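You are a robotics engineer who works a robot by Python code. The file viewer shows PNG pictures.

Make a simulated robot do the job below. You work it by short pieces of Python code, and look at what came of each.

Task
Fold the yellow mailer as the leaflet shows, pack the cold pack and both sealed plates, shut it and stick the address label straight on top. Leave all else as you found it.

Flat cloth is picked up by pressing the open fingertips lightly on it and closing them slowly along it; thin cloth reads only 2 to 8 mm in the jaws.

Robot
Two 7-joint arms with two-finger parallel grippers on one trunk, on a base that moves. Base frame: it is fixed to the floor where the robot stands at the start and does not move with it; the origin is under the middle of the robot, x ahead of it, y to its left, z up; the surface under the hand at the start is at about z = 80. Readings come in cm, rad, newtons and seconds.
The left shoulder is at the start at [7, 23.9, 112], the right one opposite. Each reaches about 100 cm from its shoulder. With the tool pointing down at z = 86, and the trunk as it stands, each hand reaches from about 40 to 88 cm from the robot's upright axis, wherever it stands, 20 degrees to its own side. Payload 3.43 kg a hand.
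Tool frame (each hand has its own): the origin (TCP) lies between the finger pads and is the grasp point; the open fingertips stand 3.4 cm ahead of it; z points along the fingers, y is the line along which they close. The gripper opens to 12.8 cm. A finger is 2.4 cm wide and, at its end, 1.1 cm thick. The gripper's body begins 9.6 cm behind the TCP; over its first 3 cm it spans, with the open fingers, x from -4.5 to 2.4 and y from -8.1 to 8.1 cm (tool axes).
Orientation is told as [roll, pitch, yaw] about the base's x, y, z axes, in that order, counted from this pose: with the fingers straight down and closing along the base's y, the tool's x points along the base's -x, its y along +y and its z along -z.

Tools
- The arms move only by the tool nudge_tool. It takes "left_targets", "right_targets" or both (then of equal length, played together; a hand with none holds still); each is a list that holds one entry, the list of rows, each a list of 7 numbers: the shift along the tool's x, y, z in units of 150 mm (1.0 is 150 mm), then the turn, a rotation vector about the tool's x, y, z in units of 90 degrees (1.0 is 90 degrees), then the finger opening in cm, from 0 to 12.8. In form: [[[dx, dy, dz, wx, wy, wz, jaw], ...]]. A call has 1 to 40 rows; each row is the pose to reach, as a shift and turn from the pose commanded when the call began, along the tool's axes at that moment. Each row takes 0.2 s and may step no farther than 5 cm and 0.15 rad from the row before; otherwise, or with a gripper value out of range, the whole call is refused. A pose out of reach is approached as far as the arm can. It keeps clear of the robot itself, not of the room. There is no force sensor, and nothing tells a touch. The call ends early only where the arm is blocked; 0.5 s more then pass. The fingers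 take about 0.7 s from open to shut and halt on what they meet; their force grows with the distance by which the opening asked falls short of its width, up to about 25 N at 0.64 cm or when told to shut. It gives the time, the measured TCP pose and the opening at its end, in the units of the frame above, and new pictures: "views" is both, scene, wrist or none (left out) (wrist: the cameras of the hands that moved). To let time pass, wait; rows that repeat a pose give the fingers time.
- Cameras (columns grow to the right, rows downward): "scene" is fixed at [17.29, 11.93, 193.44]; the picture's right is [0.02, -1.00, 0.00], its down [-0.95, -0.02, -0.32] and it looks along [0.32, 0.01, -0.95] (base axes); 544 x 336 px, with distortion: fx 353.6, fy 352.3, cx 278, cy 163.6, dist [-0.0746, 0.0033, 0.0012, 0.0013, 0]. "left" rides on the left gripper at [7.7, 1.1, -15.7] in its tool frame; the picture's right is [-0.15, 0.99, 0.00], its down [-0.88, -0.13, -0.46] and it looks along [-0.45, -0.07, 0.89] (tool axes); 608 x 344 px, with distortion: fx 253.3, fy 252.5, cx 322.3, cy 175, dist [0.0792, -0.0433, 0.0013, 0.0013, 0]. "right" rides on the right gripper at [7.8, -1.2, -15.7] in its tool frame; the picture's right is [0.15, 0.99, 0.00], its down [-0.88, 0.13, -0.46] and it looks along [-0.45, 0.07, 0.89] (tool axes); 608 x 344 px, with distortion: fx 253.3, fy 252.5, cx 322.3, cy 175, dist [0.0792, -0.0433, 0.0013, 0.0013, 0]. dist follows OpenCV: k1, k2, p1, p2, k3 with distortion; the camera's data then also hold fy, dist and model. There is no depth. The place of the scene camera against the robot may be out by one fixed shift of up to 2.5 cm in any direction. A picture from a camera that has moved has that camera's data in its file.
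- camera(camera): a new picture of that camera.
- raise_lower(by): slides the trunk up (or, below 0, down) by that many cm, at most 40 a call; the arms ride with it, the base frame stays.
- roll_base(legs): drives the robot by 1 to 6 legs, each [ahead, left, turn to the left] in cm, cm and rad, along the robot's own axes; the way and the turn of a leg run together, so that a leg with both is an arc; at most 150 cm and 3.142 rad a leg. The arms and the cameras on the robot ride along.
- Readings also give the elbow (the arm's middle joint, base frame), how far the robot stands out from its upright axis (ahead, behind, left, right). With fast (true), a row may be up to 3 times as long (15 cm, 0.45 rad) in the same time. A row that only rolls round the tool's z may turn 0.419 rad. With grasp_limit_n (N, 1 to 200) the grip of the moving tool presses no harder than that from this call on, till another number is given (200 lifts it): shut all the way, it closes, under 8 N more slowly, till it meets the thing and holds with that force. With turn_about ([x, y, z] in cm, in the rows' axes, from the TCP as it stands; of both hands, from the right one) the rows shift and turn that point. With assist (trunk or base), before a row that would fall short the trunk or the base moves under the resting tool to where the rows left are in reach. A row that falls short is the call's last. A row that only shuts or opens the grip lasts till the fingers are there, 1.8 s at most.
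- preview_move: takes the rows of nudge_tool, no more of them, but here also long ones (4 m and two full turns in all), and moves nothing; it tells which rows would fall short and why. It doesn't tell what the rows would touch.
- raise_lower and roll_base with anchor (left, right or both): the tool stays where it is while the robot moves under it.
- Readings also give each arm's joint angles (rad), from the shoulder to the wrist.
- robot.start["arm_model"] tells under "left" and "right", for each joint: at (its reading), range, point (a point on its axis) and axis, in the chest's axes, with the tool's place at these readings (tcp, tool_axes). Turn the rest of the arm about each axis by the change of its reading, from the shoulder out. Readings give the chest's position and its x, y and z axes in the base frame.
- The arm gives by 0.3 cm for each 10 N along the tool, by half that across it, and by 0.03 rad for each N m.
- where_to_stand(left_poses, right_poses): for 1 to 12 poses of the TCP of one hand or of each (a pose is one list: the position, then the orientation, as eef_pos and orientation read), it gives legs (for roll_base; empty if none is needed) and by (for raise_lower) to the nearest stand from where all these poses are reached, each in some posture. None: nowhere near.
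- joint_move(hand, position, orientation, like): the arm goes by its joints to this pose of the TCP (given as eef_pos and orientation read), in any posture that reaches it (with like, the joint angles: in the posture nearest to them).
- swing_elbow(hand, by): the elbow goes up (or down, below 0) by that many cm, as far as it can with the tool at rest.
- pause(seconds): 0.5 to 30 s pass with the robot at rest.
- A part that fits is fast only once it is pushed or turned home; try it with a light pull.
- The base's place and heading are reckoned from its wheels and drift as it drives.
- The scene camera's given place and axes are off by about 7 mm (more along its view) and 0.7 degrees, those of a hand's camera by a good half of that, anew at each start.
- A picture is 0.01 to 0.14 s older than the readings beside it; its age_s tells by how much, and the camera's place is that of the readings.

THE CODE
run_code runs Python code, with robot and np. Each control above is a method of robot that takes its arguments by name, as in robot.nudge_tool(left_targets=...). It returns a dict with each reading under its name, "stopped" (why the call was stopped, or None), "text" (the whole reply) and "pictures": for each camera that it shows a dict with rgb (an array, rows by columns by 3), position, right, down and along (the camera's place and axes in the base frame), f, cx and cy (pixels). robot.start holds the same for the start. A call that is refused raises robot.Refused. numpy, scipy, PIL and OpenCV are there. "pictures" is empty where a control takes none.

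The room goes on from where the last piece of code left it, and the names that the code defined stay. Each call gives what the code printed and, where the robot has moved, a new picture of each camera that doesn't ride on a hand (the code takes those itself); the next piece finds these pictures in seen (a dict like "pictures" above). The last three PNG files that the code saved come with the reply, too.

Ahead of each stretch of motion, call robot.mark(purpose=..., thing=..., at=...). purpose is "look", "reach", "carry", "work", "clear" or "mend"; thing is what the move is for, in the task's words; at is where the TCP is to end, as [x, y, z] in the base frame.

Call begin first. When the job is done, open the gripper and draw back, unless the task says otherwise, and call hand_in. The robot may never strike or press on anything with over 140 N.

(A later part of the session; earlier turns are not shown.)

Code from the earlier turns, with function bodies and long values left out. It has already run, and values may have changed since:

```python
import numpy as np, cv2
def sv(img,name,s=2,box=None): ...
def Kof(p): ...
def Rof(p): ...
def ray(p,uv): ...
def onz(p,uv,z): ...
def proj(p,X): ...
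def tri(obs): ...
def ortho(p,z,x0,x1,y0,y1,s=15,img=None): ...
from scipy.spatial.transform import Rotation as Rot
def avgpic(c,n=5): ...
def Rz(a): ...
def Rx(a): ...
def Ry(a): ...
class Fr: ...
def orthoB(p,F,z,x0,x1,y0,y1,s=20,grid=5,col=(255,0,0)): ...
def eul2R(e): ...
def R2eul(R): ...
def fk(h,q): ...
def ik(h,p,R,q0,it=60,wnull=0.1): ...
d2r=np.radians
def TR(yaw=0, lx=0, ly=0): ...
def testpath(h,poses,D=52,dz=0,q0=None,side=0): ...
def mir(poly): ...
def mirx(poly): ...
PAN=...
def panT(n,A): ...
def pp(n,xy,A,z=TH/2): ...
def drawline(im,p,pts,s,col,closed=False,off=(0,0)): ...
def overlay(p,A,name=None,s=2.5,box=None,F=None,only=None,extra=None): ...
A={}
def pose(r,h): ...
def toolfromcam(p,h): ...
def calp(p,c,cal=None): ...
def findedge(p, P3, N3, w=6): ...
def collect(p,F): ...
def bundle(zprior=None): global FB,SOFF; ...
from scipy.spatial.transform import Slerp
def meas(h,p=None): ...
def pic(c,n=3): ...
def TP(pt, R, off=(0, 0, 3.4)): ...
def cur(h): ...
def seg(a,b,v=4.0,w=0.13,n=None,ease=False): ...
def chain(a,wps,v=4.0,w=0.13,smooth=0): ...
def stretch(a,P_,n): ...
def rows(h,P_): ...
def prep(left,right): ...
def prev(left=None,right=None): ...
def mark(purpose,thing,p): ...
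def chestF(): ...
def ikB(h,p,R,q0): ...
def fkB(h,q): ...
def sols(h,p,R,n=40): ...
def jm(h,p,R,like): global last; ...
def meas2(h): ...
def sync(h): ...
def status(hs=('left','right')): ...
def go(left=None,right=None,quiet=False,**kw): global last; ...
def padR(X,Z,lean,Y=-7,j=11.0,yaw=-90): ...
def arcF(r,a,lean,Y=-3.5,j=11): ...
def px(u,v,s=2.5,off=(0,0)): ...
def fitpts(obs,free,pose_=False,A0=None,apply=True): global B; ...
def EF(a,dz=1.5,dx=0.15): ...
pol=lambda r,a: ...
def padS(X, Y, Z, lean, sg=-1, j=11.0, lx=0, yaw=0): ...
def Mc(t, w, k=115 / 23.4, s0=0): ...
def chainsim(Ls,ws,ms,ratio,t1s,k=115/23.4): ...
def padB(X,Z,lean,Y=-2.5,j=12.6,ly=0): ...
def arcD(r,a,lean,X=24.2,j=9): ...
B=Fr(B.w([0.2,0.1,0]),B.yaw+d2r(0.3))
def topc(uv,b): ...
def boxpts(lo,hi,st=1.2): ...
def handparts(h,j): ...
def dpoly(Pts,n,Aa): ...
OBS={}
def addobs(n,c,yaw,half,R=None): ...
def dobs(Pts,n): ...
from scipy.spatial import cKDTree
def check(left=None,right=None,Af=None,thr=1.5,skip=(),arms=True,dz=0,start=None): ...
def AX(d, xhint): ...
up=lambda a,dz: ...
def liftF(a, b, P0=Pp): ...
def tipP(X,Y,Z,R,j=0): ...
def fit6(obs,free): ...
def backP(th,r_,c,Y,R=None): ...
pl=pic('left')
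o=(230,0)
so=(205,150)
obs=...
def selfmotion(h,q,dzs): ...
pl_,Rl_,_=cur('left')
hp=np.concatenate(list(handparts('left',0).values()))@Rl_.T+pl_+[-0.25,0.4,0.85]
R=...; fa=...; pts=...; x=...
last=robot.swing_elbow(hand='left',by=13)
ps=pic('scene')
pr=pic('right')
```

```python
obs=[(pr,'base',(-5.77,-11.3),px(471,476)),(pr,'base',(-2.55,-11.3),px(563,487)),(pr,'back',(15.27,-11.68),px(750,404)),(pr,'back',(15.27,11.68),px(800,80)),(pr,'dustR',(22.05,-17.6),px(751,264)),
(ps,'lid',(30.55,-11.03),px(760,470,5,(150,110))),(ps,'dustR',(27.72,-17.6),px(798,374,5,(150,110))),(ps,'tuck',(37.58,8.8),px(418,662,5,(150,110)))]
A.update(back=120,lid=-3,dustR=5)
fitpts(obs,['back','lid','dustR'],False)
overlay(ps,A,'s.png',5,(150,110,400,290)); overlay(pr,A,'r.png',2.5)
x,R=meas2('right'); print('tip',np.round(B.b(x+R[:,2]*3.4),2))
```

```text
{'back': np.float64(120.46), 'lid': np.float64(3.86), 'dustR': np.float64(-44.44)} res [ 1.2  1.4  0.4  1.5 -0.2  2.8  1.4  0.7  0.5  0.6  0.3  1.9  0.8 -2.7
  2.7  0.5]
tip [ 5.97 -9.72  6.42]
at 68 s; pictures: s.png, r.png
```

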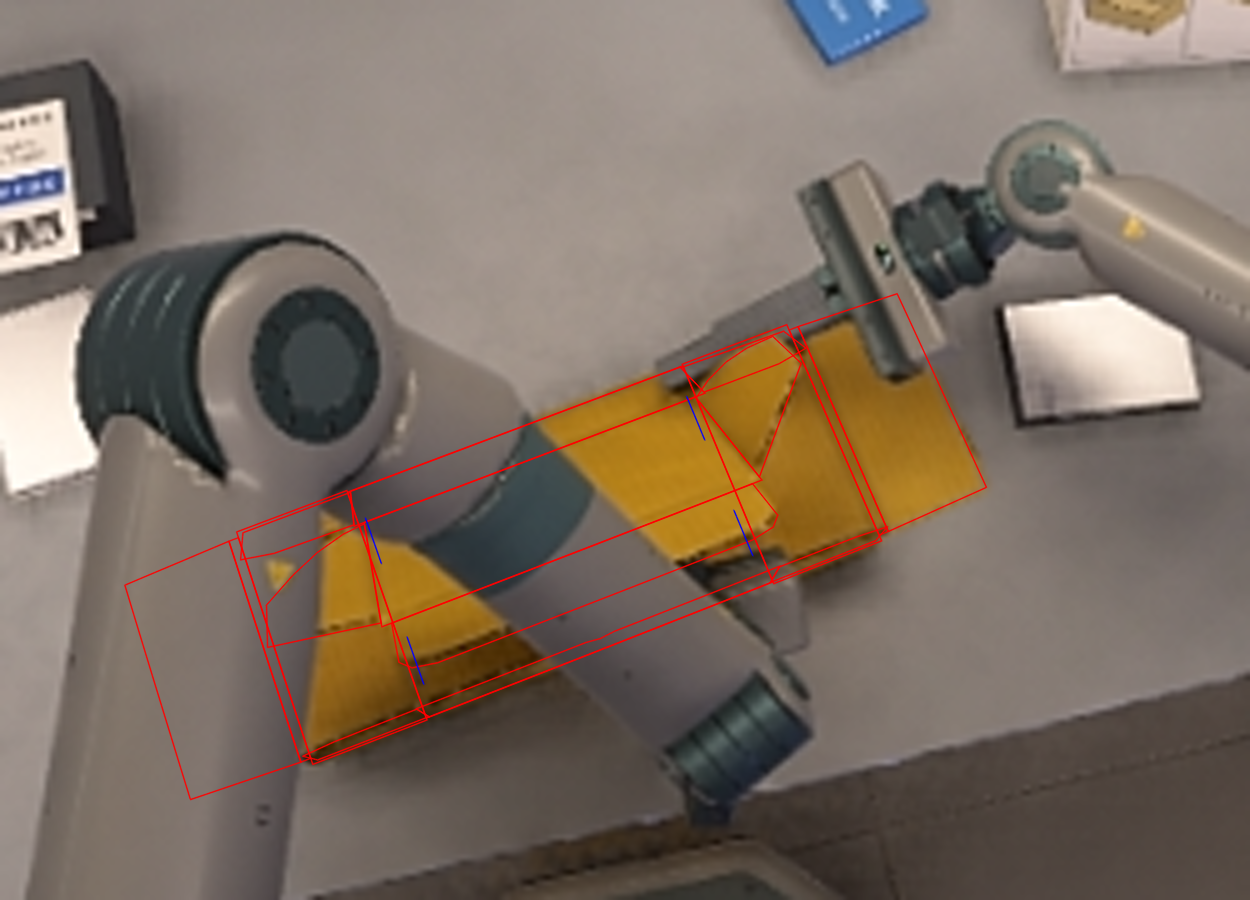

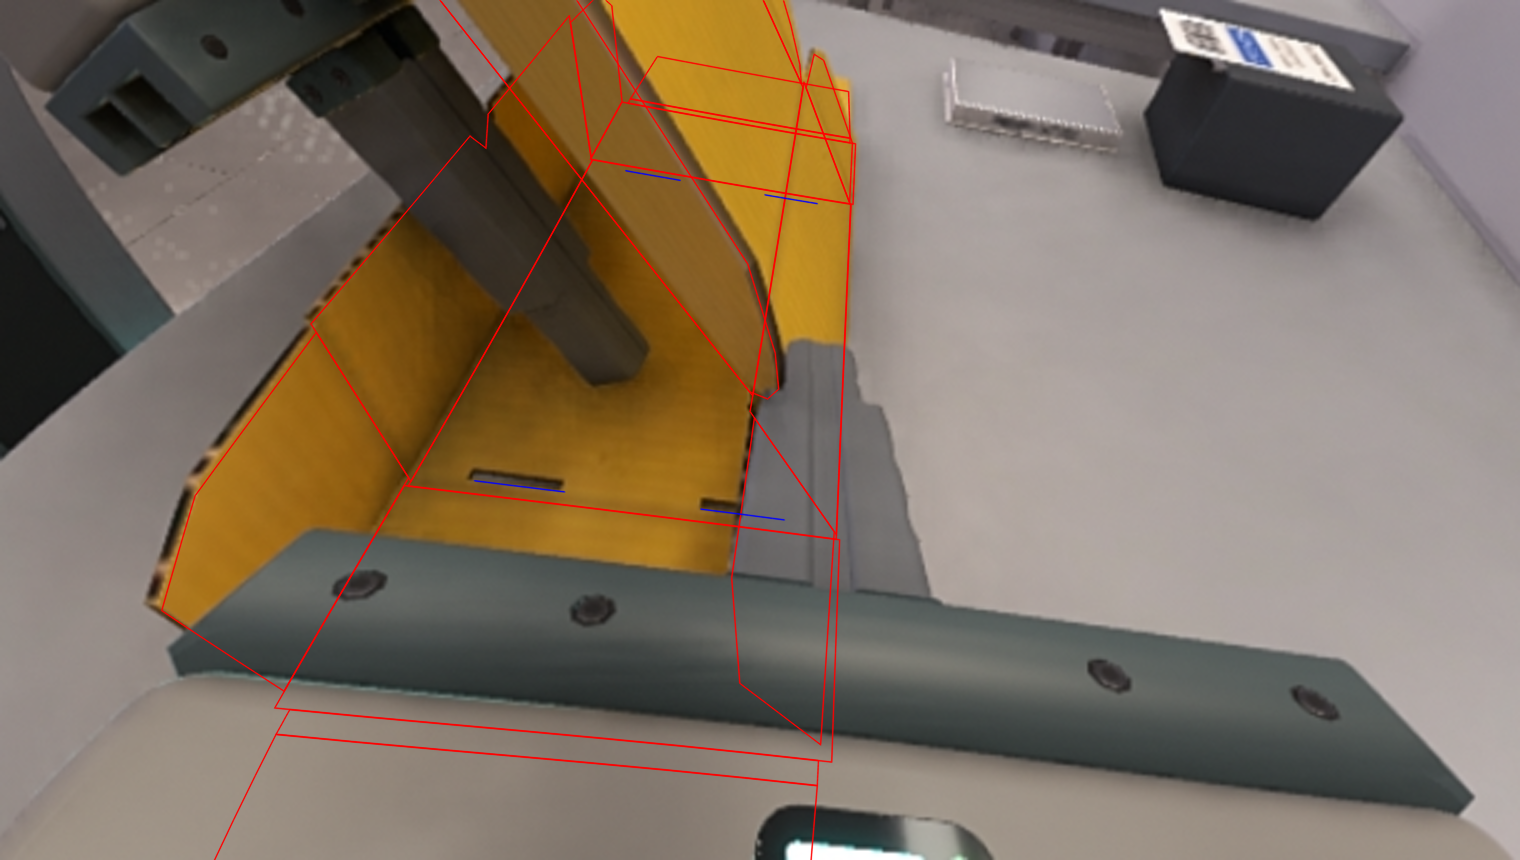

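```python
p0,Ra,_=cur('right')
# contact corner of the fingertip in tool coordinates: lower, front
cand=[np.array([sx*1.1,sy*1.0,3.4]) for sx in (1,-1) for sy in (1,-1)]
nn=np.array([np.sin(d2r(121)),0,-np.cos(d2r(121))]); cc=min(cand,key=lambda c:(Ra@c)@nn); c0=p0+Ra@cc; print(cc,c0)
Rn=AX((0.22,-0.945,0.24),(0,0,1)); hg=np.array([7.81,c0[1],0.14])
def bp(dth,f,dr=0):
    R=Slerp([0,1],Rot.from_matrix([Ra,Rn]))(f).as_matrix(); v=Ry(d2r(-dth))@(c0-hg); v*=1+dr/np.linalg.norm(v)
    return (TP(hg+v,R,cc),R,0)
S=[(1,0.3,0),(4,0.6,0),(9,0.85,0),(14,1,0),(17.5,1,0),(18,1,0),(12,1,0),(0,1,0),(-14,1,0),(-28,1,0),(-40,1,-0.3),(-52,1,-0.8),(-60,1,-1.0)]
Rt=[bp(*s) for s in S]
check(right=Rt,Af=lambda i:{'back':max(85,120.5+S[i][0]),'lid':-max(0,S[i][0]),'dustR':-20},thr=2.0)
r=prev(right=Rt)
```

```text
[-1.1 -1.   3.4] [  4.81499763 -10.0169158    5.10453694]
13 rows: right/f-/back -0.1@9; right/f-/lid -0.1@9; right/f-/bearR -0.1@8; right/f-/dustR -0.1@8; right/f+/back 0.4@5; right/f+/lid 0.7@9; right/f+/bearR 1.0@5; right/f+/dustR 0.8@9; left/arm/tuck -4.0@7; left/f-/table -0.5@0; left/f-/base -0.1@0; left/f-/front 0.1@0; left/f+/table -0.5@0; left/f+/base -0.1@0; left/f+/front 0.4@0; left/body/lid 0.6@5; left/body/tuck 0.8@5; left/wrist/tuck 0.9@5; hands 5.9@5
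right q end [ 0.98  0.47 -1.23  0.9  -0.68  1.5  -1.84] min [ 0.87  0.47 -1.23  0.9  -0.8   1.11 -1.84] max [ 0.98  0.73 -1.19  1.45 -0.68  1.5  -1.58]
left q end [ 1.29  0.07 -1.94  2.08  0.67 -1.69  2.16] min [ 1.29  0.04 -2.01  2.08  0.67 -1.69  2.16] max [ 1.36  0.07 -1.94  2.08  0.7  -1.63  2.23]
13 rows; every row is in reach
at 68 s; pictures: scene
```

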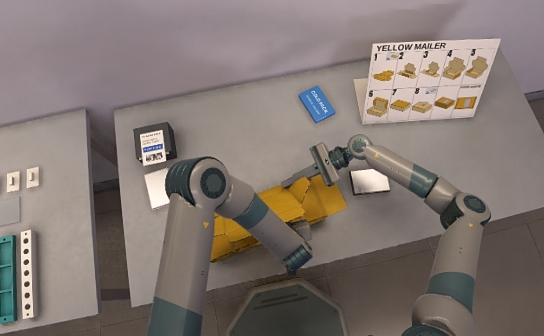

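```python
mark('work','fold the back wall of the yellow mailer',Rt[-1][0])
go(right=Rt)
ps=pic('scene'); pr=pic('right'); pl=pic('left'); A.update(back=84,lid=-5,dustR=-20)
overlay(ps,A,'s.png',5,(150,90,400,290)); overlay(pr,A,'r.png',2.5); overlay(pl,A,'l.png',2.5)
```

```text
left tcp [-3.5  -5.45  3.77] cam-cmd [-0.28  0.39  0.84] eef-cmd [-0.19  0.37  0.81] rot [ 0.012 -0.005  0.002] jaw 0.0 q [ 1.75 -0.24 -2.36  2.11  0.89 -1.25  2.64]
right tcp [ 11.86 -12.58   6.15] cam-cmd [ 0.07  0.17 -0.07] eef-cmd [ 0.11  0.11 -0.04] rot [0.004 0.    0.001] jaw 0.0 q [ 0.96  0.47 -1.18  0.91 -0.72  1.51 -1.83]
at 72 s; pictures: scene, s.png, r.png, l.png
```

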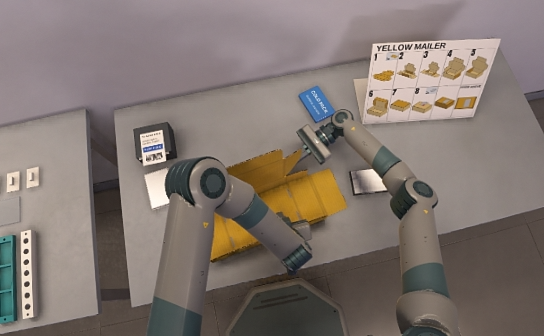

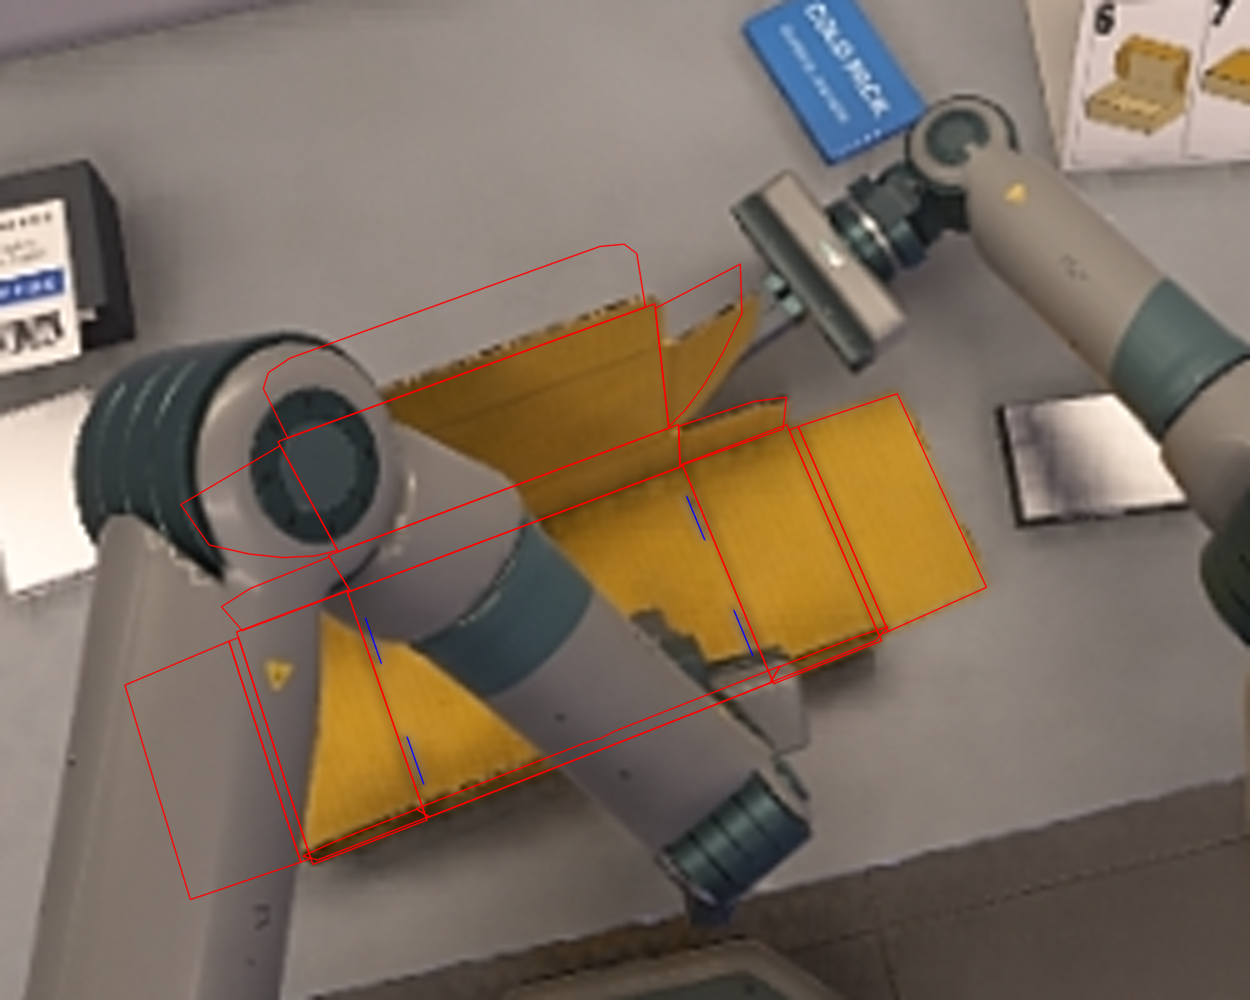

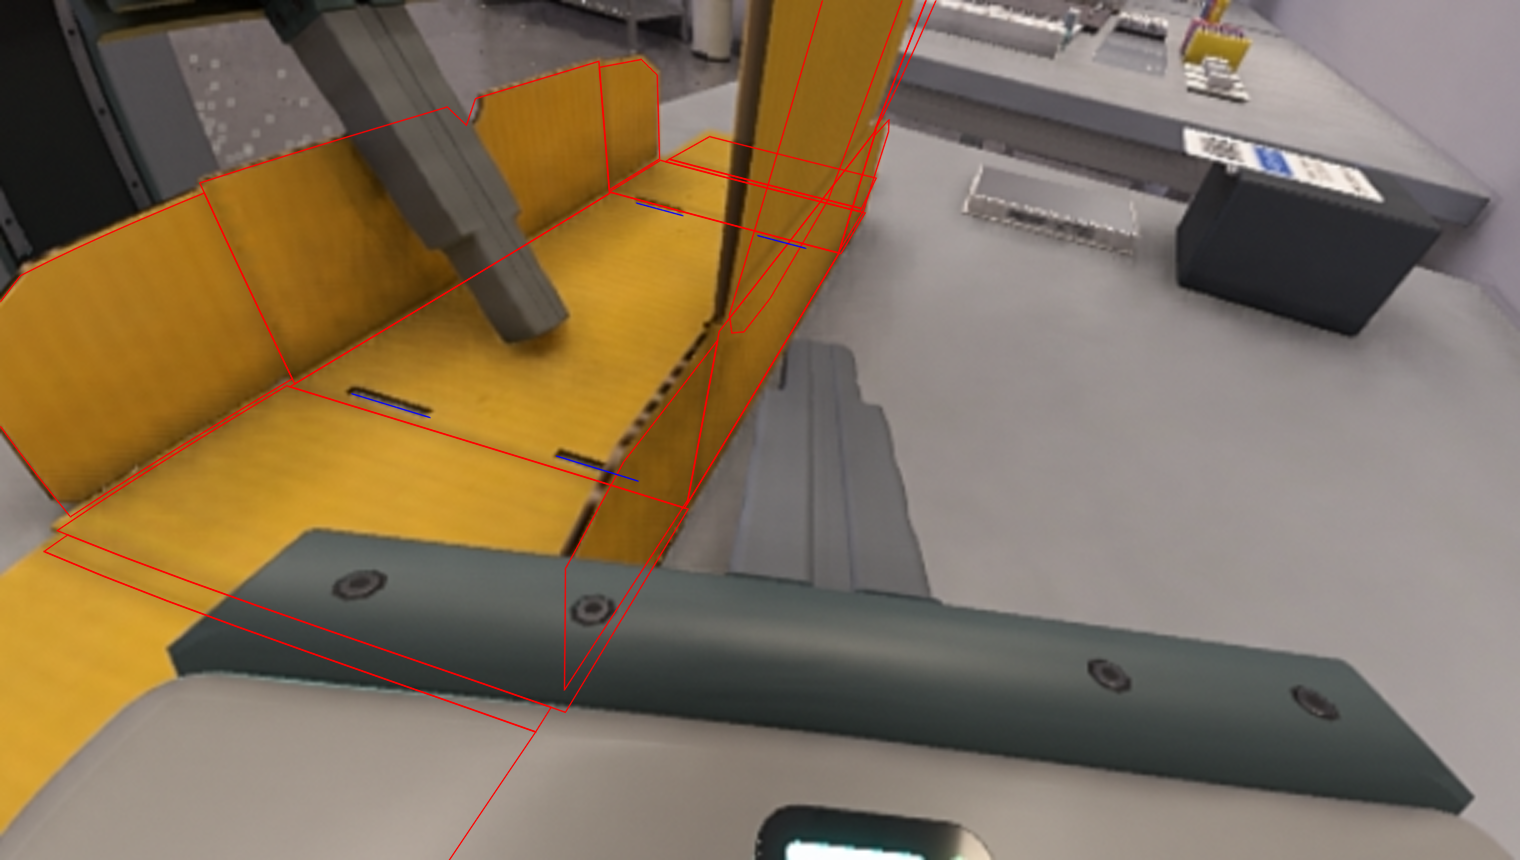

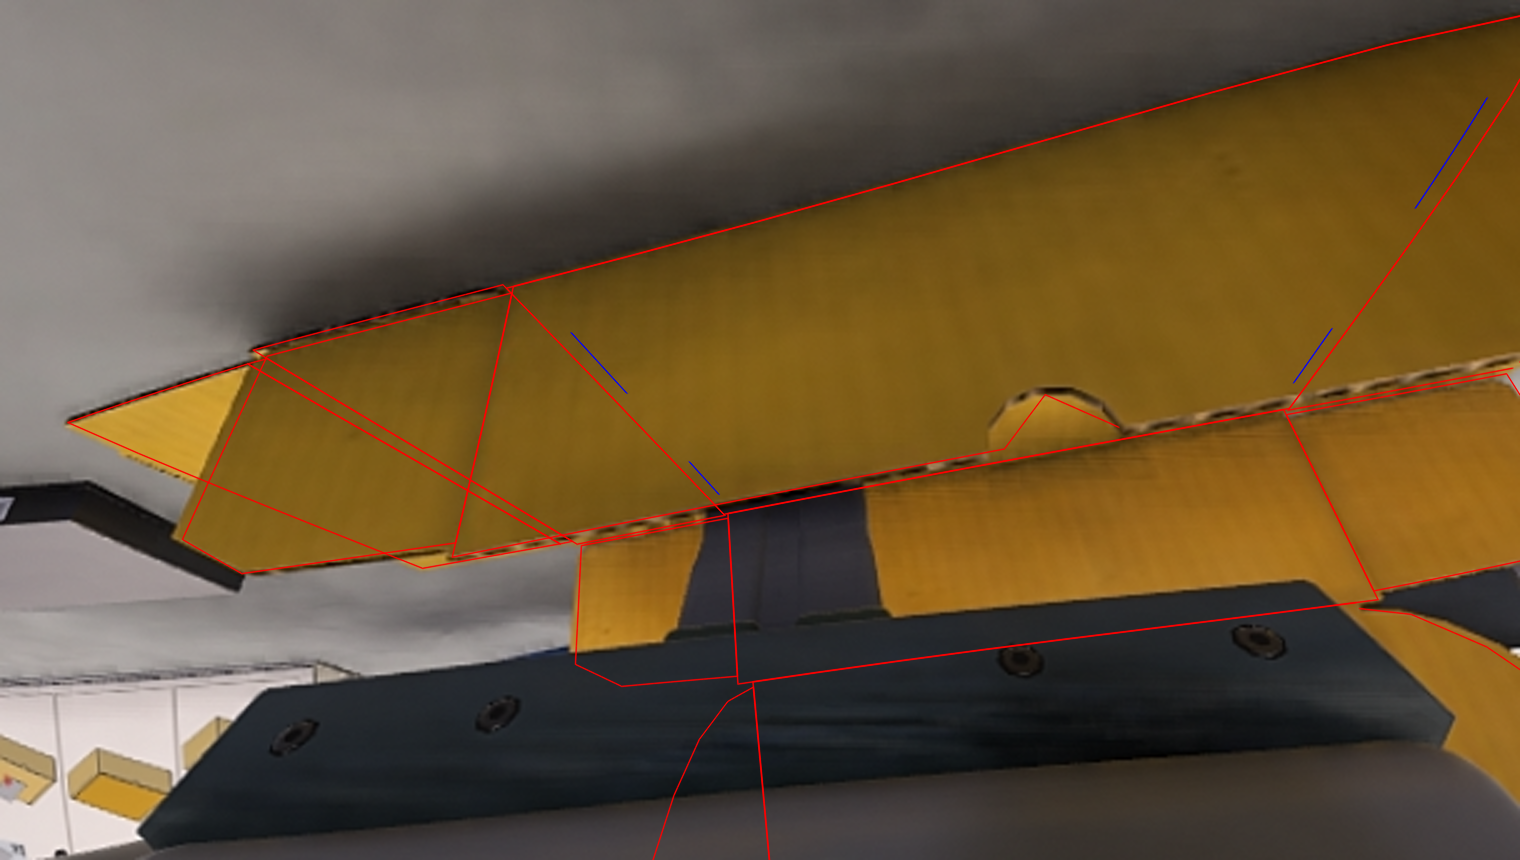

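```python
obs=[(pr,'base',(-5.77,-11.3),px(349,393)),(pr,'base',(-2.55,-11.3),px(431,414)),(pr,'back',(15.27,-11.68),px(708,324)),(pr,'bearR',(14.67,-16.89),px(598,492)),(pr,'front',(-15.3,-11.68),px(201,183)),(pr,'front',(-15.3,11.68),px(599,60)),
(pl,'back',(15.27,11.68),px(1379,598)),(pl,'innerR',(-7.23,-27.5),px(66,423)),(pl,'front',(-15.3,-11.68),px(449,559)),(pl,'front',(-15.3,1.05),px(1124,432)),
(ps,'lid',(30.55,-11.03),px(667,345,5,(150,90))),(ps,'dustR',(27.72,-17.6),px(757,294,5,(150,90))),(ps,'tuck',(37.58,-8.8),px(638,297,5,(150,90)))]
fitpts(obs,['back','lid','dustR','front'],True); A['tuck']=0; A['bearR']=0
TIPC=[np.array([sx*1.08,sy*0.95,3.37]) for sx in (1,-1) for sy in (1,-1)]
def roll(panel,Aseq,Rseq,xy,corners=TIPC,j=0,z=0.0,sub=6,press=0.0,dxy=None):
    # hand poses that keep one fingertip corner on the panel's outer face without sliding
    out=[]; xy=np.array(xy,float); ci=None; sg=1 if z==0 else -1
    for i in range(len(Aseq)):
        for f in (np.linspace(0,1,sub+1)[1:] if i else [1.0]):
            a0,a1=Aseq[max(i-1,0)],Aseq[i]; Aa=dict(A); Aa.update({k:a0[k]+(a1[k]-a0[k])*f for k in a1})
            R=Slerp([0,1],Rot.from_matrix([Rseq[max(i-1,0)],Rseq[i]]))(f).as_matrix()
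            Rp_,tp_=panT(panel,Aa); nrm=-Rp_[:,2]*sg
            hts=[(R@c)@nrm for c in corners]; k=int(np.argmin(hts))
            if dxy is not None and i: xy=xy+np.array(dxy[i])/sub
            if ci is None: ci=k
            p=pp(panel,xy,Aa,z)-R@corners[ci]
            if hts[k]<hts[ci]-1e-6:
                xy=((p+R@corners[k]-tp_)@Rp_)[:2]; ci=k; p=pp(panel,xy,Aa,z)-R@corners[ci]
        out.append((p-nrm*press,R,j))
    print(panel,'end contact',np.round(xy,1))
    return out
def earpath(name,sx,sy,wall,wang,R,phis=(0,10,26,44,62,80,96,112,126,137,144),back=(128,108,88,72)):
    seq=[{wall:wang,name:f} for f in list(phis)+list(back)]
    return roll(name,seq,[R]*len(seq),(sx*(7.81+2.0),sy*(11.68+6.7))),list(phis)+list(back)
Reb=AX((0.12,-0.89,0.44),(0,0,1))
E1,ph1=earpath('bearR',1,-1,'back',87,Reb)
pre=chain(cur('right'),[(E1[0][0]+[1.8,-1.5,0.6],Reb,0,2.5),(E1[0][0]+[0.5,0,0],Reb,0,1.3)],smooth=1)
a=cur('left'); Rh=TR(0,-22,8); L=chain(a,[(a[0]+[0,0.3,2.3],a[1],0,1.3),tipP(-0.8,1.3,1.9,Rh)+(2.5,),tipP(-0.5,1.5,-0.05,Rh)+(1.0,)],smooth=1)
print(len(pre),len(L)); pre=stretch(cur('right'),pre,len(L)+1); n0=len(pre)
Rt=pre+E1
check(L,Rt,Af=lambda i:{'back':87,'bearR':0 if i<n0 else (ph1[i-n0] if i-n0<11 else max(88,ph1[i-n0]))},thr=1.5)
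for p_,R_,_ in E1: print(np.round(p_+R_[:,2]*3.4,1),end=' ')
r=prev(L,Rt)
```

```text
{'back': np.float64(87.3), 'lid': np.float64(0.44), 'dustR': np.float64(-19.87), 'front': np.float64(88.43), 'dx': np.float64(0.23), 'dy': np.float64(-0.17), 'dyaw': np.float64(-0.52)} res [  1.3   1.   -0.3   2.3  -1.1   2.9   2.6 -11.5  -1.5  -0.    1.1   0.6
  -3.1   1.   -1.4   0.   -0.    0.2  -1.5   0.1   1.8  -0.8   0.9  -0.9
  -0.7   0.5]
bearR end contact [  9.8 -18.4]
7 7
23 rows: left/f-/table -0.5@6; left/f-/base -0.1@6; left/f-/front 0.6@0; left/f+/table -0.6@6; left/f+/base -0.1@6; left/f+/front 0.8@0; right/f-/table 0.2@8; right/f-/base 0.1@18; right/f-/bearR -0.1@9; right/f-/sideR -0.1@9; right/f-/spineR 0.2@9; right/f-/innerR 0.4@9; right/f+/table 0.2@8; right/f+/base 0.1@18; right/f+/back 1.5@18; right/f+/bearR -0.1@18; right/f+/sideR -0.1@9; right/f+/spineR 0.4@9; right/f+/innerR 0.6@9; right/body/plateR 1.4@8; hands 9.0@18
left q end [ 1.2   0.38 -1.78  2.22  0.68 -1.58  2.09] min [ 1.2   0.04 -2.01  2.11  0.68 -1.66  2.09] max [ 1.39  0.38 -1.78  2.24  0.74 -1.55  2.25]
right q end [ 0.89  0.79 -1.28  1.42 -0.83  1.17 -1.69] min [ 0.88  0.5  -1.31  0.92 -0.87  1.08 -1.84] max [ 1.    0.79 -1.22  1.47 -0.71  1.49 -1.61]
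[  9.1 -18.7   1.1] [  7.9 -18.6   1.2] [  6.1 -18.1   1.3] [  4.4 -16.9   1.4] [  3.1 -15.3   1.5] [  2.4 -13.3   1.5] [  2.3 -11.9   1.5] [  2.5 -10.6   1.5] [ 3.1 -9.5  1.5] [ 3.7 -8.8  1.4] [ 4.1 -8.5  1.4] [ 3.2 -9.4  1.5] [  2.4 -10.9   1.5] [  2.3 -12.6   1.5] [  2.6 -14.2   1.5] 23 rows; every row is in reach
at 72 s; pictures: scene
```

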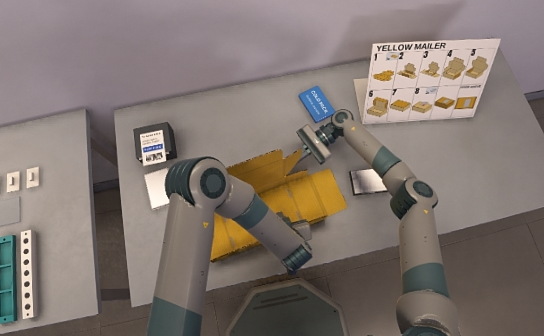

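```python
def earpath(name,sx,sy,wall,wang,R,phis=(0,10,26,44,62,80,96,112,126,137,145),back=(130,110,90,74)):
    seq=[{wall:wang,name:f} for f in list(phis)+list(back)]
    return roll(name,seq,[R]*len(seq),(sx*(7.81+3.0),sy*(11.68+6.4))),list(phis)+list(back)
E1,ph1=earpath('bearR',1,-1,'back',87.5,Reb)
pre=chain(cur('right'),[(E1[0][0]+[1.8,-1.5,0.6],Reb,0,2.5),(E1[0][0]+[0.5,0,0],Reb,0,1.3)],smooth=1)
pre=stretch(cur('right'),pre,len(L)+1); n0=len(pre); Rt=pre+E1
mark('work','fold the back right ear of the yellow mailer',Rt[-1][0])
go(L,Rt)
ps=pic('scene'); pr=pic('right'); pl=pic('left'); A.update(bearR=88)
overlay(ps,A,'s.png',5,(150,90,400,290)); overlay(pr,A,'r.png',2.5); overlay(pl,A,'l.png',2.5)
```

```text
bearR end contact [ 10.8 -18.1]
left tcp [-1.76  2.08  3.82] cam-cmd [0.01 0.14 0.75] eef-cmd [-0.02  0.04  0.85] rot [-0.001 -0.013 -0.003] jaw 0.0 q [ 1.54  0.24 -2.15  2.24  0.75 -1.32  2.42]
right tcp [  3.36 -17.01   3.86] cam-cmd [ 0.12 -0.08 -0.06] eef-cmd [ 0.3   0.02 -0.08] rot [0.006 0.001 0.   ] jaw 0.0 q [ 0.88  0.78 -1.24  1.43 -0.85  1.18 -1.66]
at 77 s; pictures: scene, s.png, r.png, l.png
```

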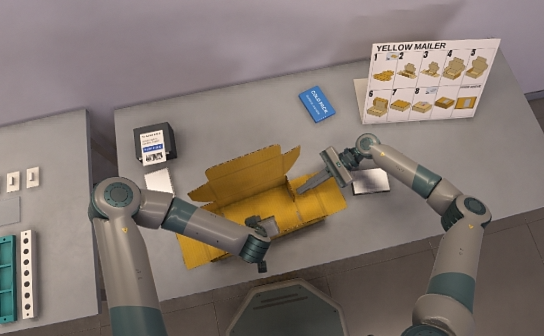

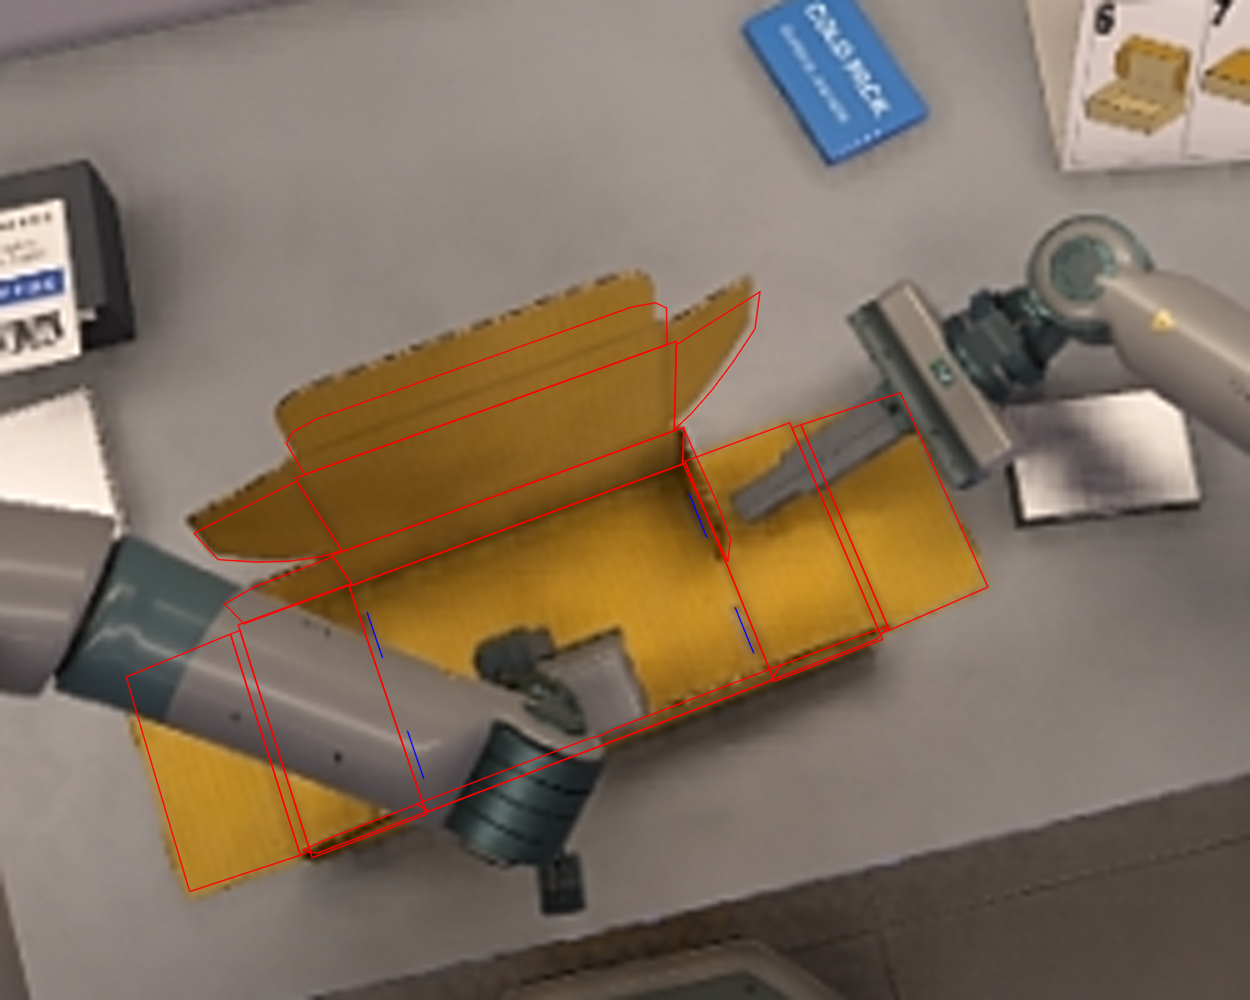

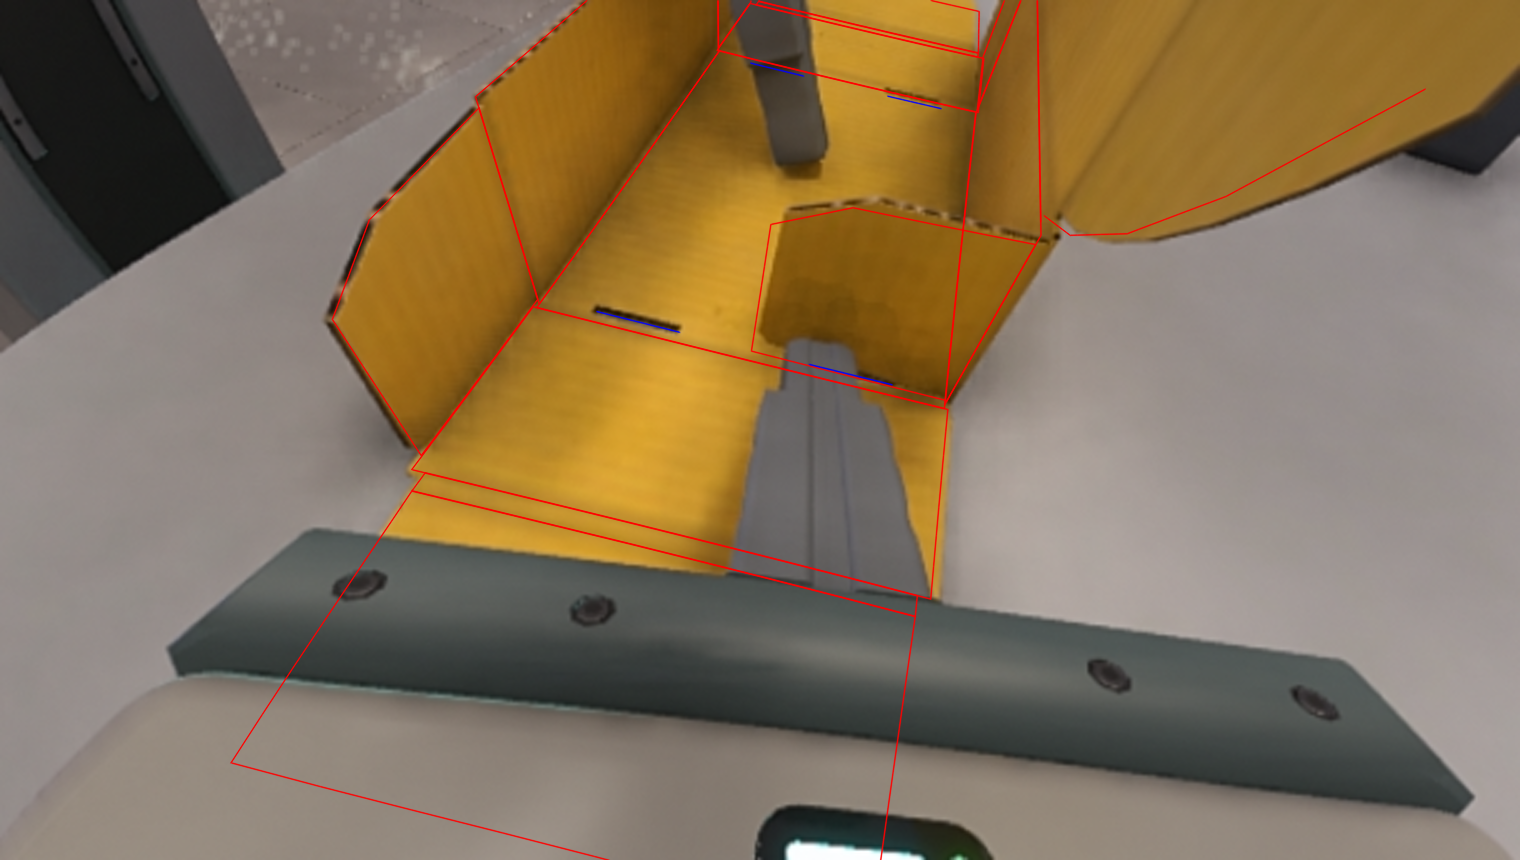

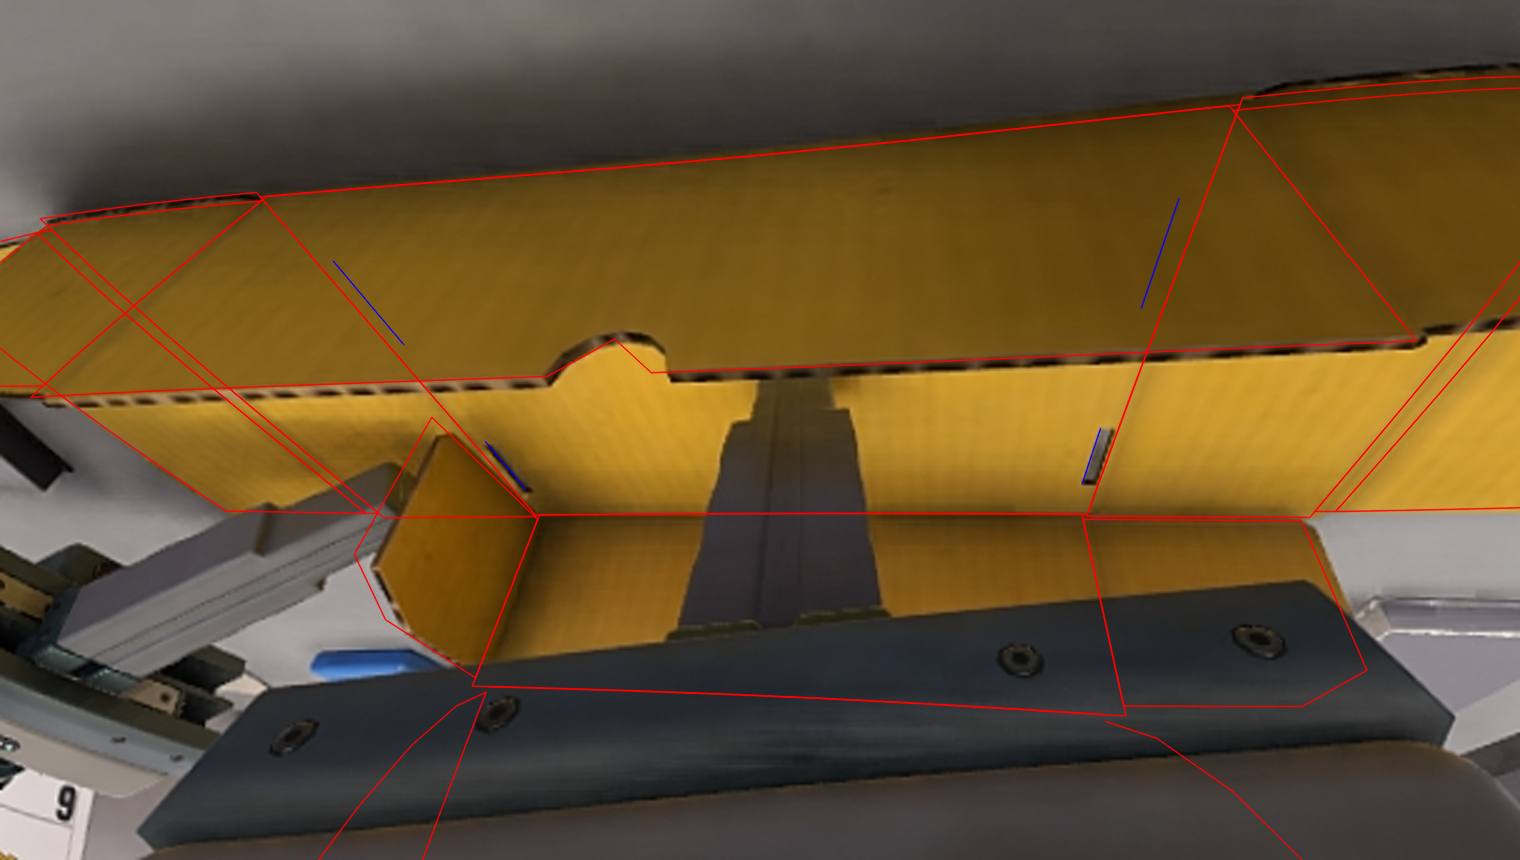

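```python
fitpts([(pr,'bearR',(13.45,-19.12),px(789,209)),(pr,'bearR',(14.67,-16.89),px(878,200)),(pr,'back',(15.27,-11.68),px(1057,237)),(pl,'bearR',(13.45,-19.12),px(376,568))],['back','bearR'])
Ref=AX((-0.12,-0.89,0.44),(0,0,1))
E2,ph2=earpath('fearR',-1,-1,'front',88,Ref,phis=(0,10,26,44,62,80,96,112,126,136,143))
pre=chain(cur('right'),[tipP(-3,-21,3.6,AX((0,-0.89,0.44),(0,0,1))),tipP(-9.8,-22.3,3.6,Ref),(E2[0][0]+[-1.4,-0.3,0.1],Ref,0,2.0),(E2[0][0]+[-0.4,0,0],Ref,0,1.3)],v=3,smooth=1)
n0=len(pre); Rt=pre+E2
check(None,Rt,Af=lambda i:{'fearR':0 if i<n0 else (ph2[i-n0] if i-n0<11 else max(88,ph2[i-n0]))},thr=1.2,skip=('left',))
r=prev(None,Rt)
```

```text
{'back': np.float64(83.94), 'bearR': np.float64(92.47)} res [-0.4 -2.1 -2.6 -2.4 -0.6  1.  -1.8  1.4]
fearR end contact [-10.8 -18.1]
25 rows: right/f-/table 1.2@10; right/f-/base 1.1@20; right/f-/fearR -0.1@20; right/f-/sideR 0.9@11; right/f+/table 1.2@10; right/f+/base 1.1@20; right/f+/fearR -0.1@11; right/f+/sideR 0.9@10; right/f+/spineR 1.1@11; hands 8.6@20
right q end [ 0.71  1.   -1.22  1.81 -0.91  0.76 -1.49] min [ 0.59  0.85 -1.3   1.49 -1.03  0.64 -1.71] max [ 0.85  1.21 -1.17  1.91 -0.74  1.15 -1.36]
left q end [ 1.19  0.38 -1.77  2.22  0.68 -1.58  2.08] min [ 1.19  0.36 -1.88  2.22  0.68 -1.58  2.08] max [ 1.29  0.38 -1.77  2.22  0.71 -1.51  2.17]
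25 rows; every row is in reach
at 77 s; pictures: scene
```

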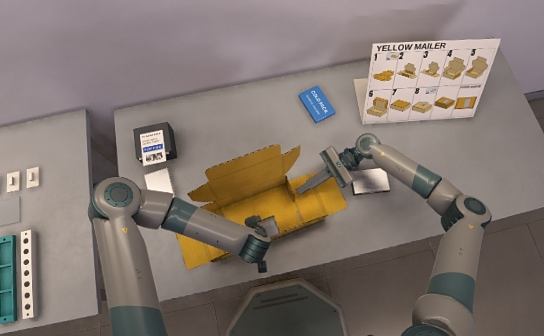

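```python
mark('work','fold the front right ear of the yellow mailer',Rt[-1][0])
go(None,Rt)
ps=pic('scene'); pr=pic('right'); pl=pic('left'); A.update(fearR=90)
overlay(pr,A,'r.png',2.5); overlay(pl,A,'l.png',2.5)
```

```text
left tcp [-1.76  2.08  3.82] cam-cmd [0.02 0.15 0.75] eef-cmd [-0.01  0.05  0.85] rot [-0.001 -0.013 -0.003] jaw 0.0 q [ 1.54  0.24 -2.15  2.24  0.75 -1.32  2.42]
right tcp [ -3.08 -16.81   3.8 ] cam-cmd [ 0.14  0.11 -0.07] eef-cmd [ 0.11  0.09 -0.22] rot [0.002 0.002 0.004] jaw 0.0 q [ 0.72  1.   -1.24  1.81 -0.89  0.76 -1.51]
at 82 s; pictures: scene, r.png, l.png
```

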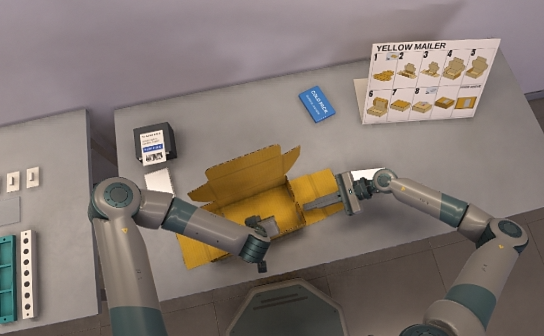

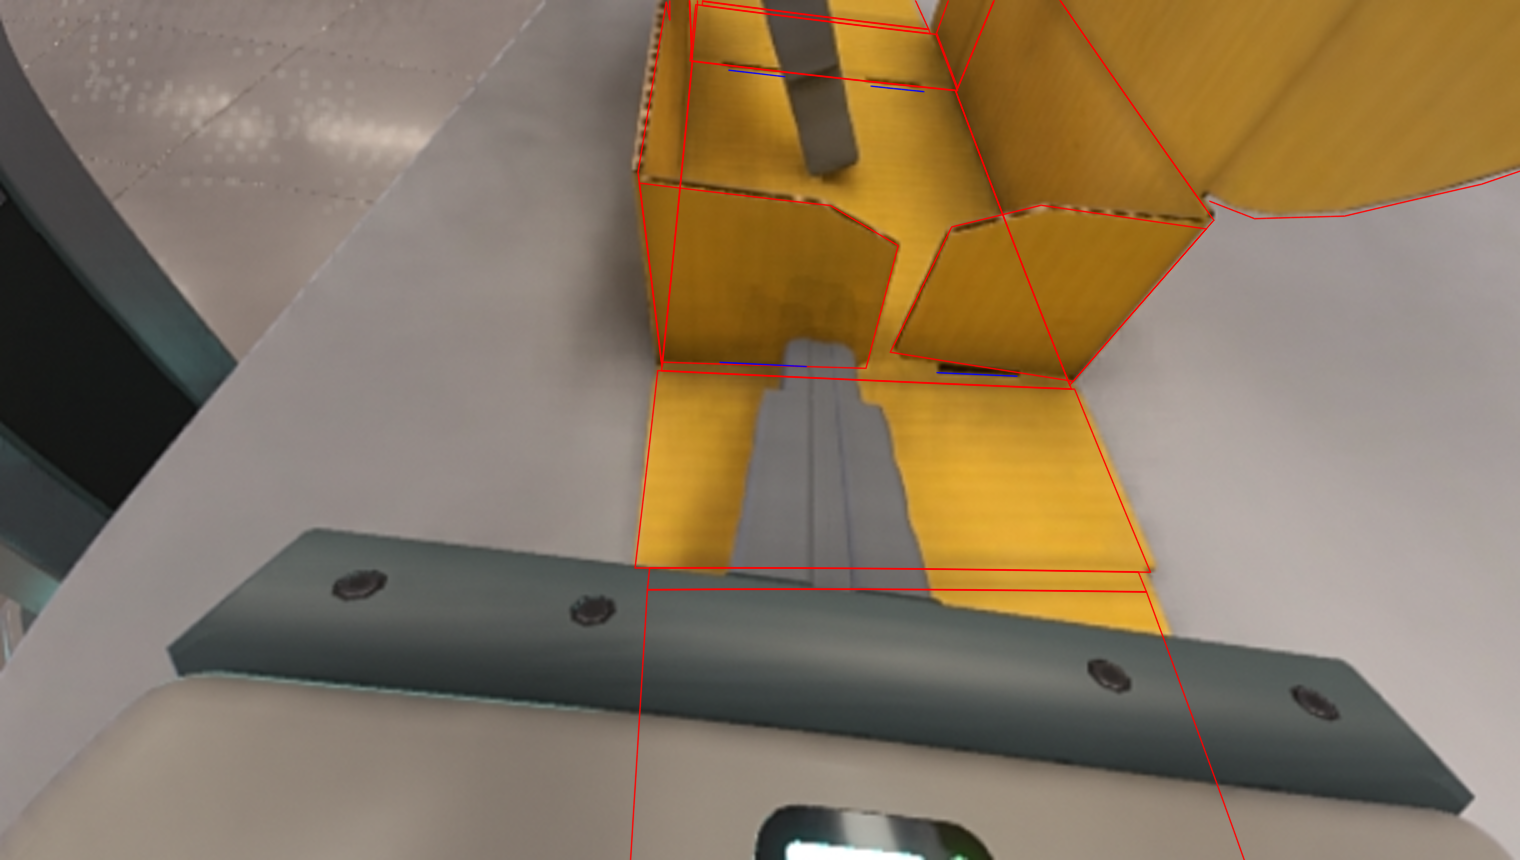

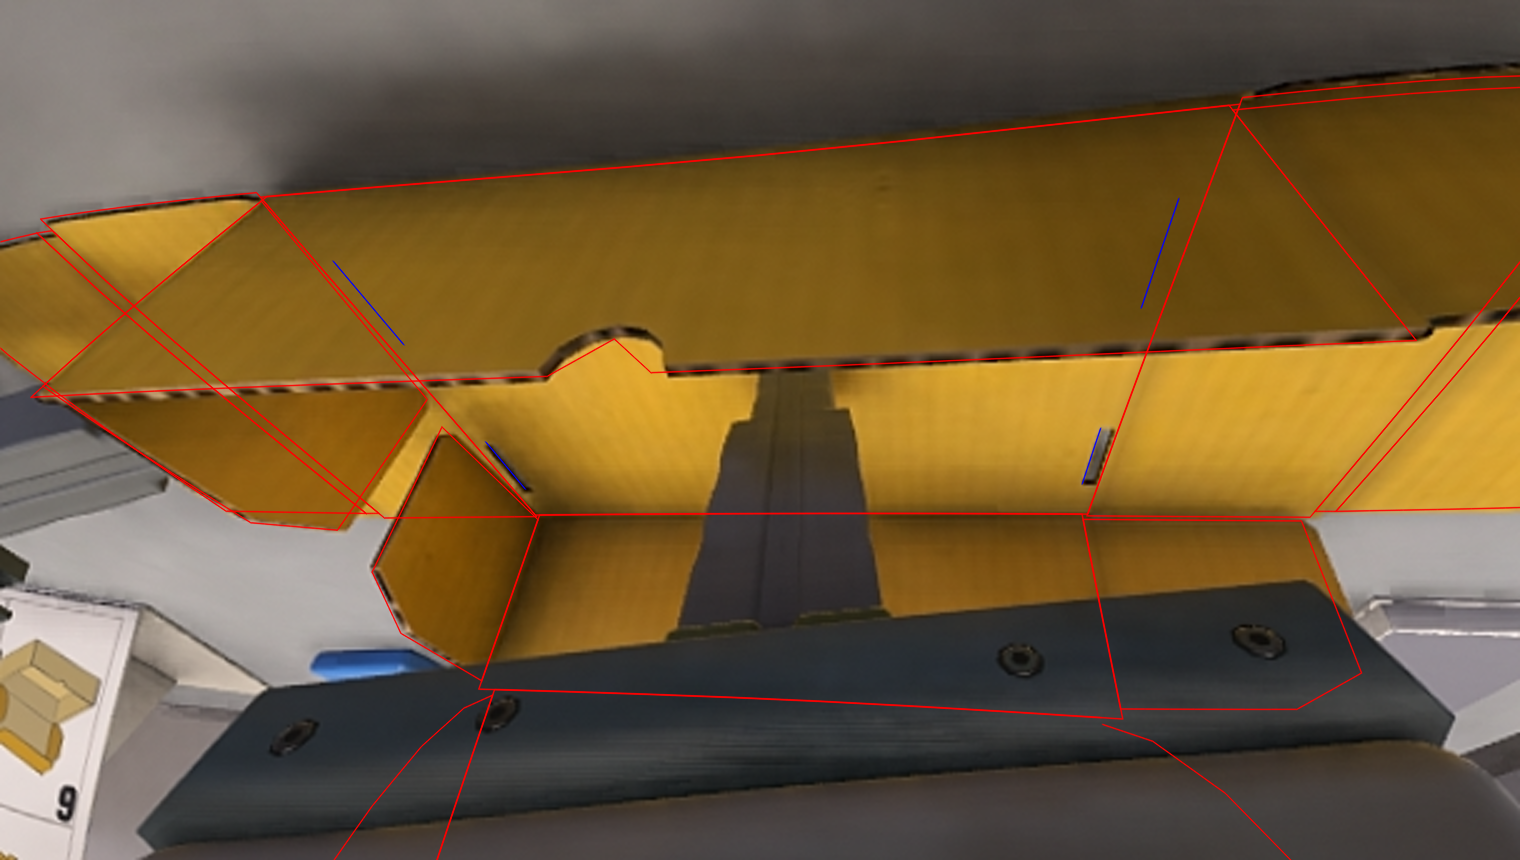

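```python
def check(left=None,right=None,Af=None,thr=1.5,skip=(),arms=True,dz=0):
    D,n=prep(left,right); best={}; mov=list(D)
    for h in ('left','right'):
        if h not in D: D[h]=[cur(h)]*n
    Q={h:np.array(last[h+'_joint angles']) for h in D}; c,Rc=chestF(); c=c+[0,0,dz]
    def upd(k,v,i):
        if v<best.get(k,(1e9,))[0]: best[k]=(v,i)
    qs={h:[] for h in D}
    for i in range(n):
        Aa=dict(A)
        if Af: Aa.update(Af(i))
        allp={}
        for h in D:
            p,R,j=D[h][i]; parts={k:v@R.T+p for k,v in handparts(h,j).items()}
            if arms:
                if h in mov:
                    Q[h],e1,e2,pts=ik(h,Rc.T@(B.w(p)-c),Rc.T@B.R@R,Q[h],it=8 if i else 20,wnull=0.02)
                    if e1>0.3 or e2>0.02: upd((h,'IK'),-e1-10*e2,i)
                pts=B.b(fk(h,Q[h])[2]@Rc.T+c); qs[h].append(Q[h])
                fa=np.r_[pts[4]+(pts[5]-pts[4])*np.linspace(0,0.85,8)[:,None],pts[3:4]]
                for o in OBS: upd((h,'arm',o),dobs(fa,o).min()-5.2,i)
                for pn in PAN: upd((h,'arm',pn),dpoly(fa,pn,Aa).min()-4.8,i)
                upd((h,'arm','table'),fa[:,2].min()-5.5,i)
            for k,Pts in parts.items():
                upd((h,k,'table'),Pts[:,2].min(),i)
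                for o in OBS: upd((h,k,o),dobs(Pts,o).min(),i)
                for pn in PAN: upd((h,k,pn),dpoly(Pts,pn,Aa).min(),i)
            allp[h]=np.concatenate(list(parts.values()))
        upd(('hands',),cKDTree(allp['left']).query(allp['right'])[0].min(),i)
    print(n,'rows:','; '.join('%s %.1f@%d'%('/'.join(k),v,i) for k,(v,i) in best.items() if (v<thr or k==('hands',)) and not any(s in k for s in skip)))
    if arms:
        for h in mov:
            q=np.array(qs[h]); print(h,'q end',np.round(q[-1],2),'min',np.round(q.min(0),2),'max',np.round(q.max(0),2))
A.update(front=88.3,fearR=90)
Rpin=Ry(d2r(-1))@TR(-90,0,-45); dpin=-Rpin[:,2]; tpin=np.array([-7.87,-3.2,3.6])
Rt=chain(cur('right'),[tipP(-3.8,-17.5,7,AX((-0.08,-0.85,0.52),(0,0,1)),1),tipP(-7,-14.5,11.5,Rpin,3.2),tipP(*(tpin+dpin*9),Rpin,3.2),tipP(*tpin,Rpin,3.2)+(2.0,)],v=3.2,smooth=1)
Rlf=AX((-0.12,0.83,0.55),(-1,0,0))
E3,ph3=earpath('fearL',-1,1,'front',89,Rlf,phis=(0,10,26,44,62,80,96,112,126,136,143))
a=cur('left')
L=chain(a,[(a[0]+[-1,0.8,4],a[1],0,2.2),tipP(-3,7,10.5,TR(0,-15,22)),tipP(-9,19,10.5,AX((-0.15,0.72,0.68),(-1,0,0))),tipP(-11.5,20,5,Rlf),(E3[0][0]+[-0.9,0,0],Rlf,0,1.6)],v=4,smooth=1)
print(len(L),len(Rt)); Rt=stretch(cur('right'),Rt,len(L))
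check(L,Rt,thr=1.5); r=prev(L,Rt)
```

```text
fearL end contact [-10.8  18.1]
14 12
14 rows: left/f-/base 1.3@0; left/f-/fearL 0.8@13; left/f+/table 1.3@13; left/f+/base 1.1@0; left/f+/fearL 0.9@13; left/f+/sideL 1.5@13; right/f-/front 1.4@13; right/f+/front 1.5@13; hands 14.8@0; left/IK -6.5@6
left q end [ 1.11  1.32 -2.06  2.31  0.86 -0.04  1.39] min [ 1.11  0.28 -2.27  2.26  0.71 -1.36  1.37] max [ 1.58  1.41 -1.97  2.49  0.91 -0.02  2.38]
right q end [ 0.99  0.85 -1.48  2.16 -1.68  0.79 -0.61] min [ 0.78  0.85 -1.48  1.85 -1.68  0.79 -1.44] max [ 1.08  1.11 -1.25  2.2  -0.92  0.91 -0.61]
14 rows; left hand would fall short: row 5, 6, 7, 8, 9, 10, 11, 12, 13, 14 (row 5: joint 4 at its end (1 is at the shoulder); short by 0.4 cm and 0.017 rad; another posture of the arm reaches the last pose; with assist the robot looks for a place from which the rows are in reach)
at 82 s; pictures: scene
```

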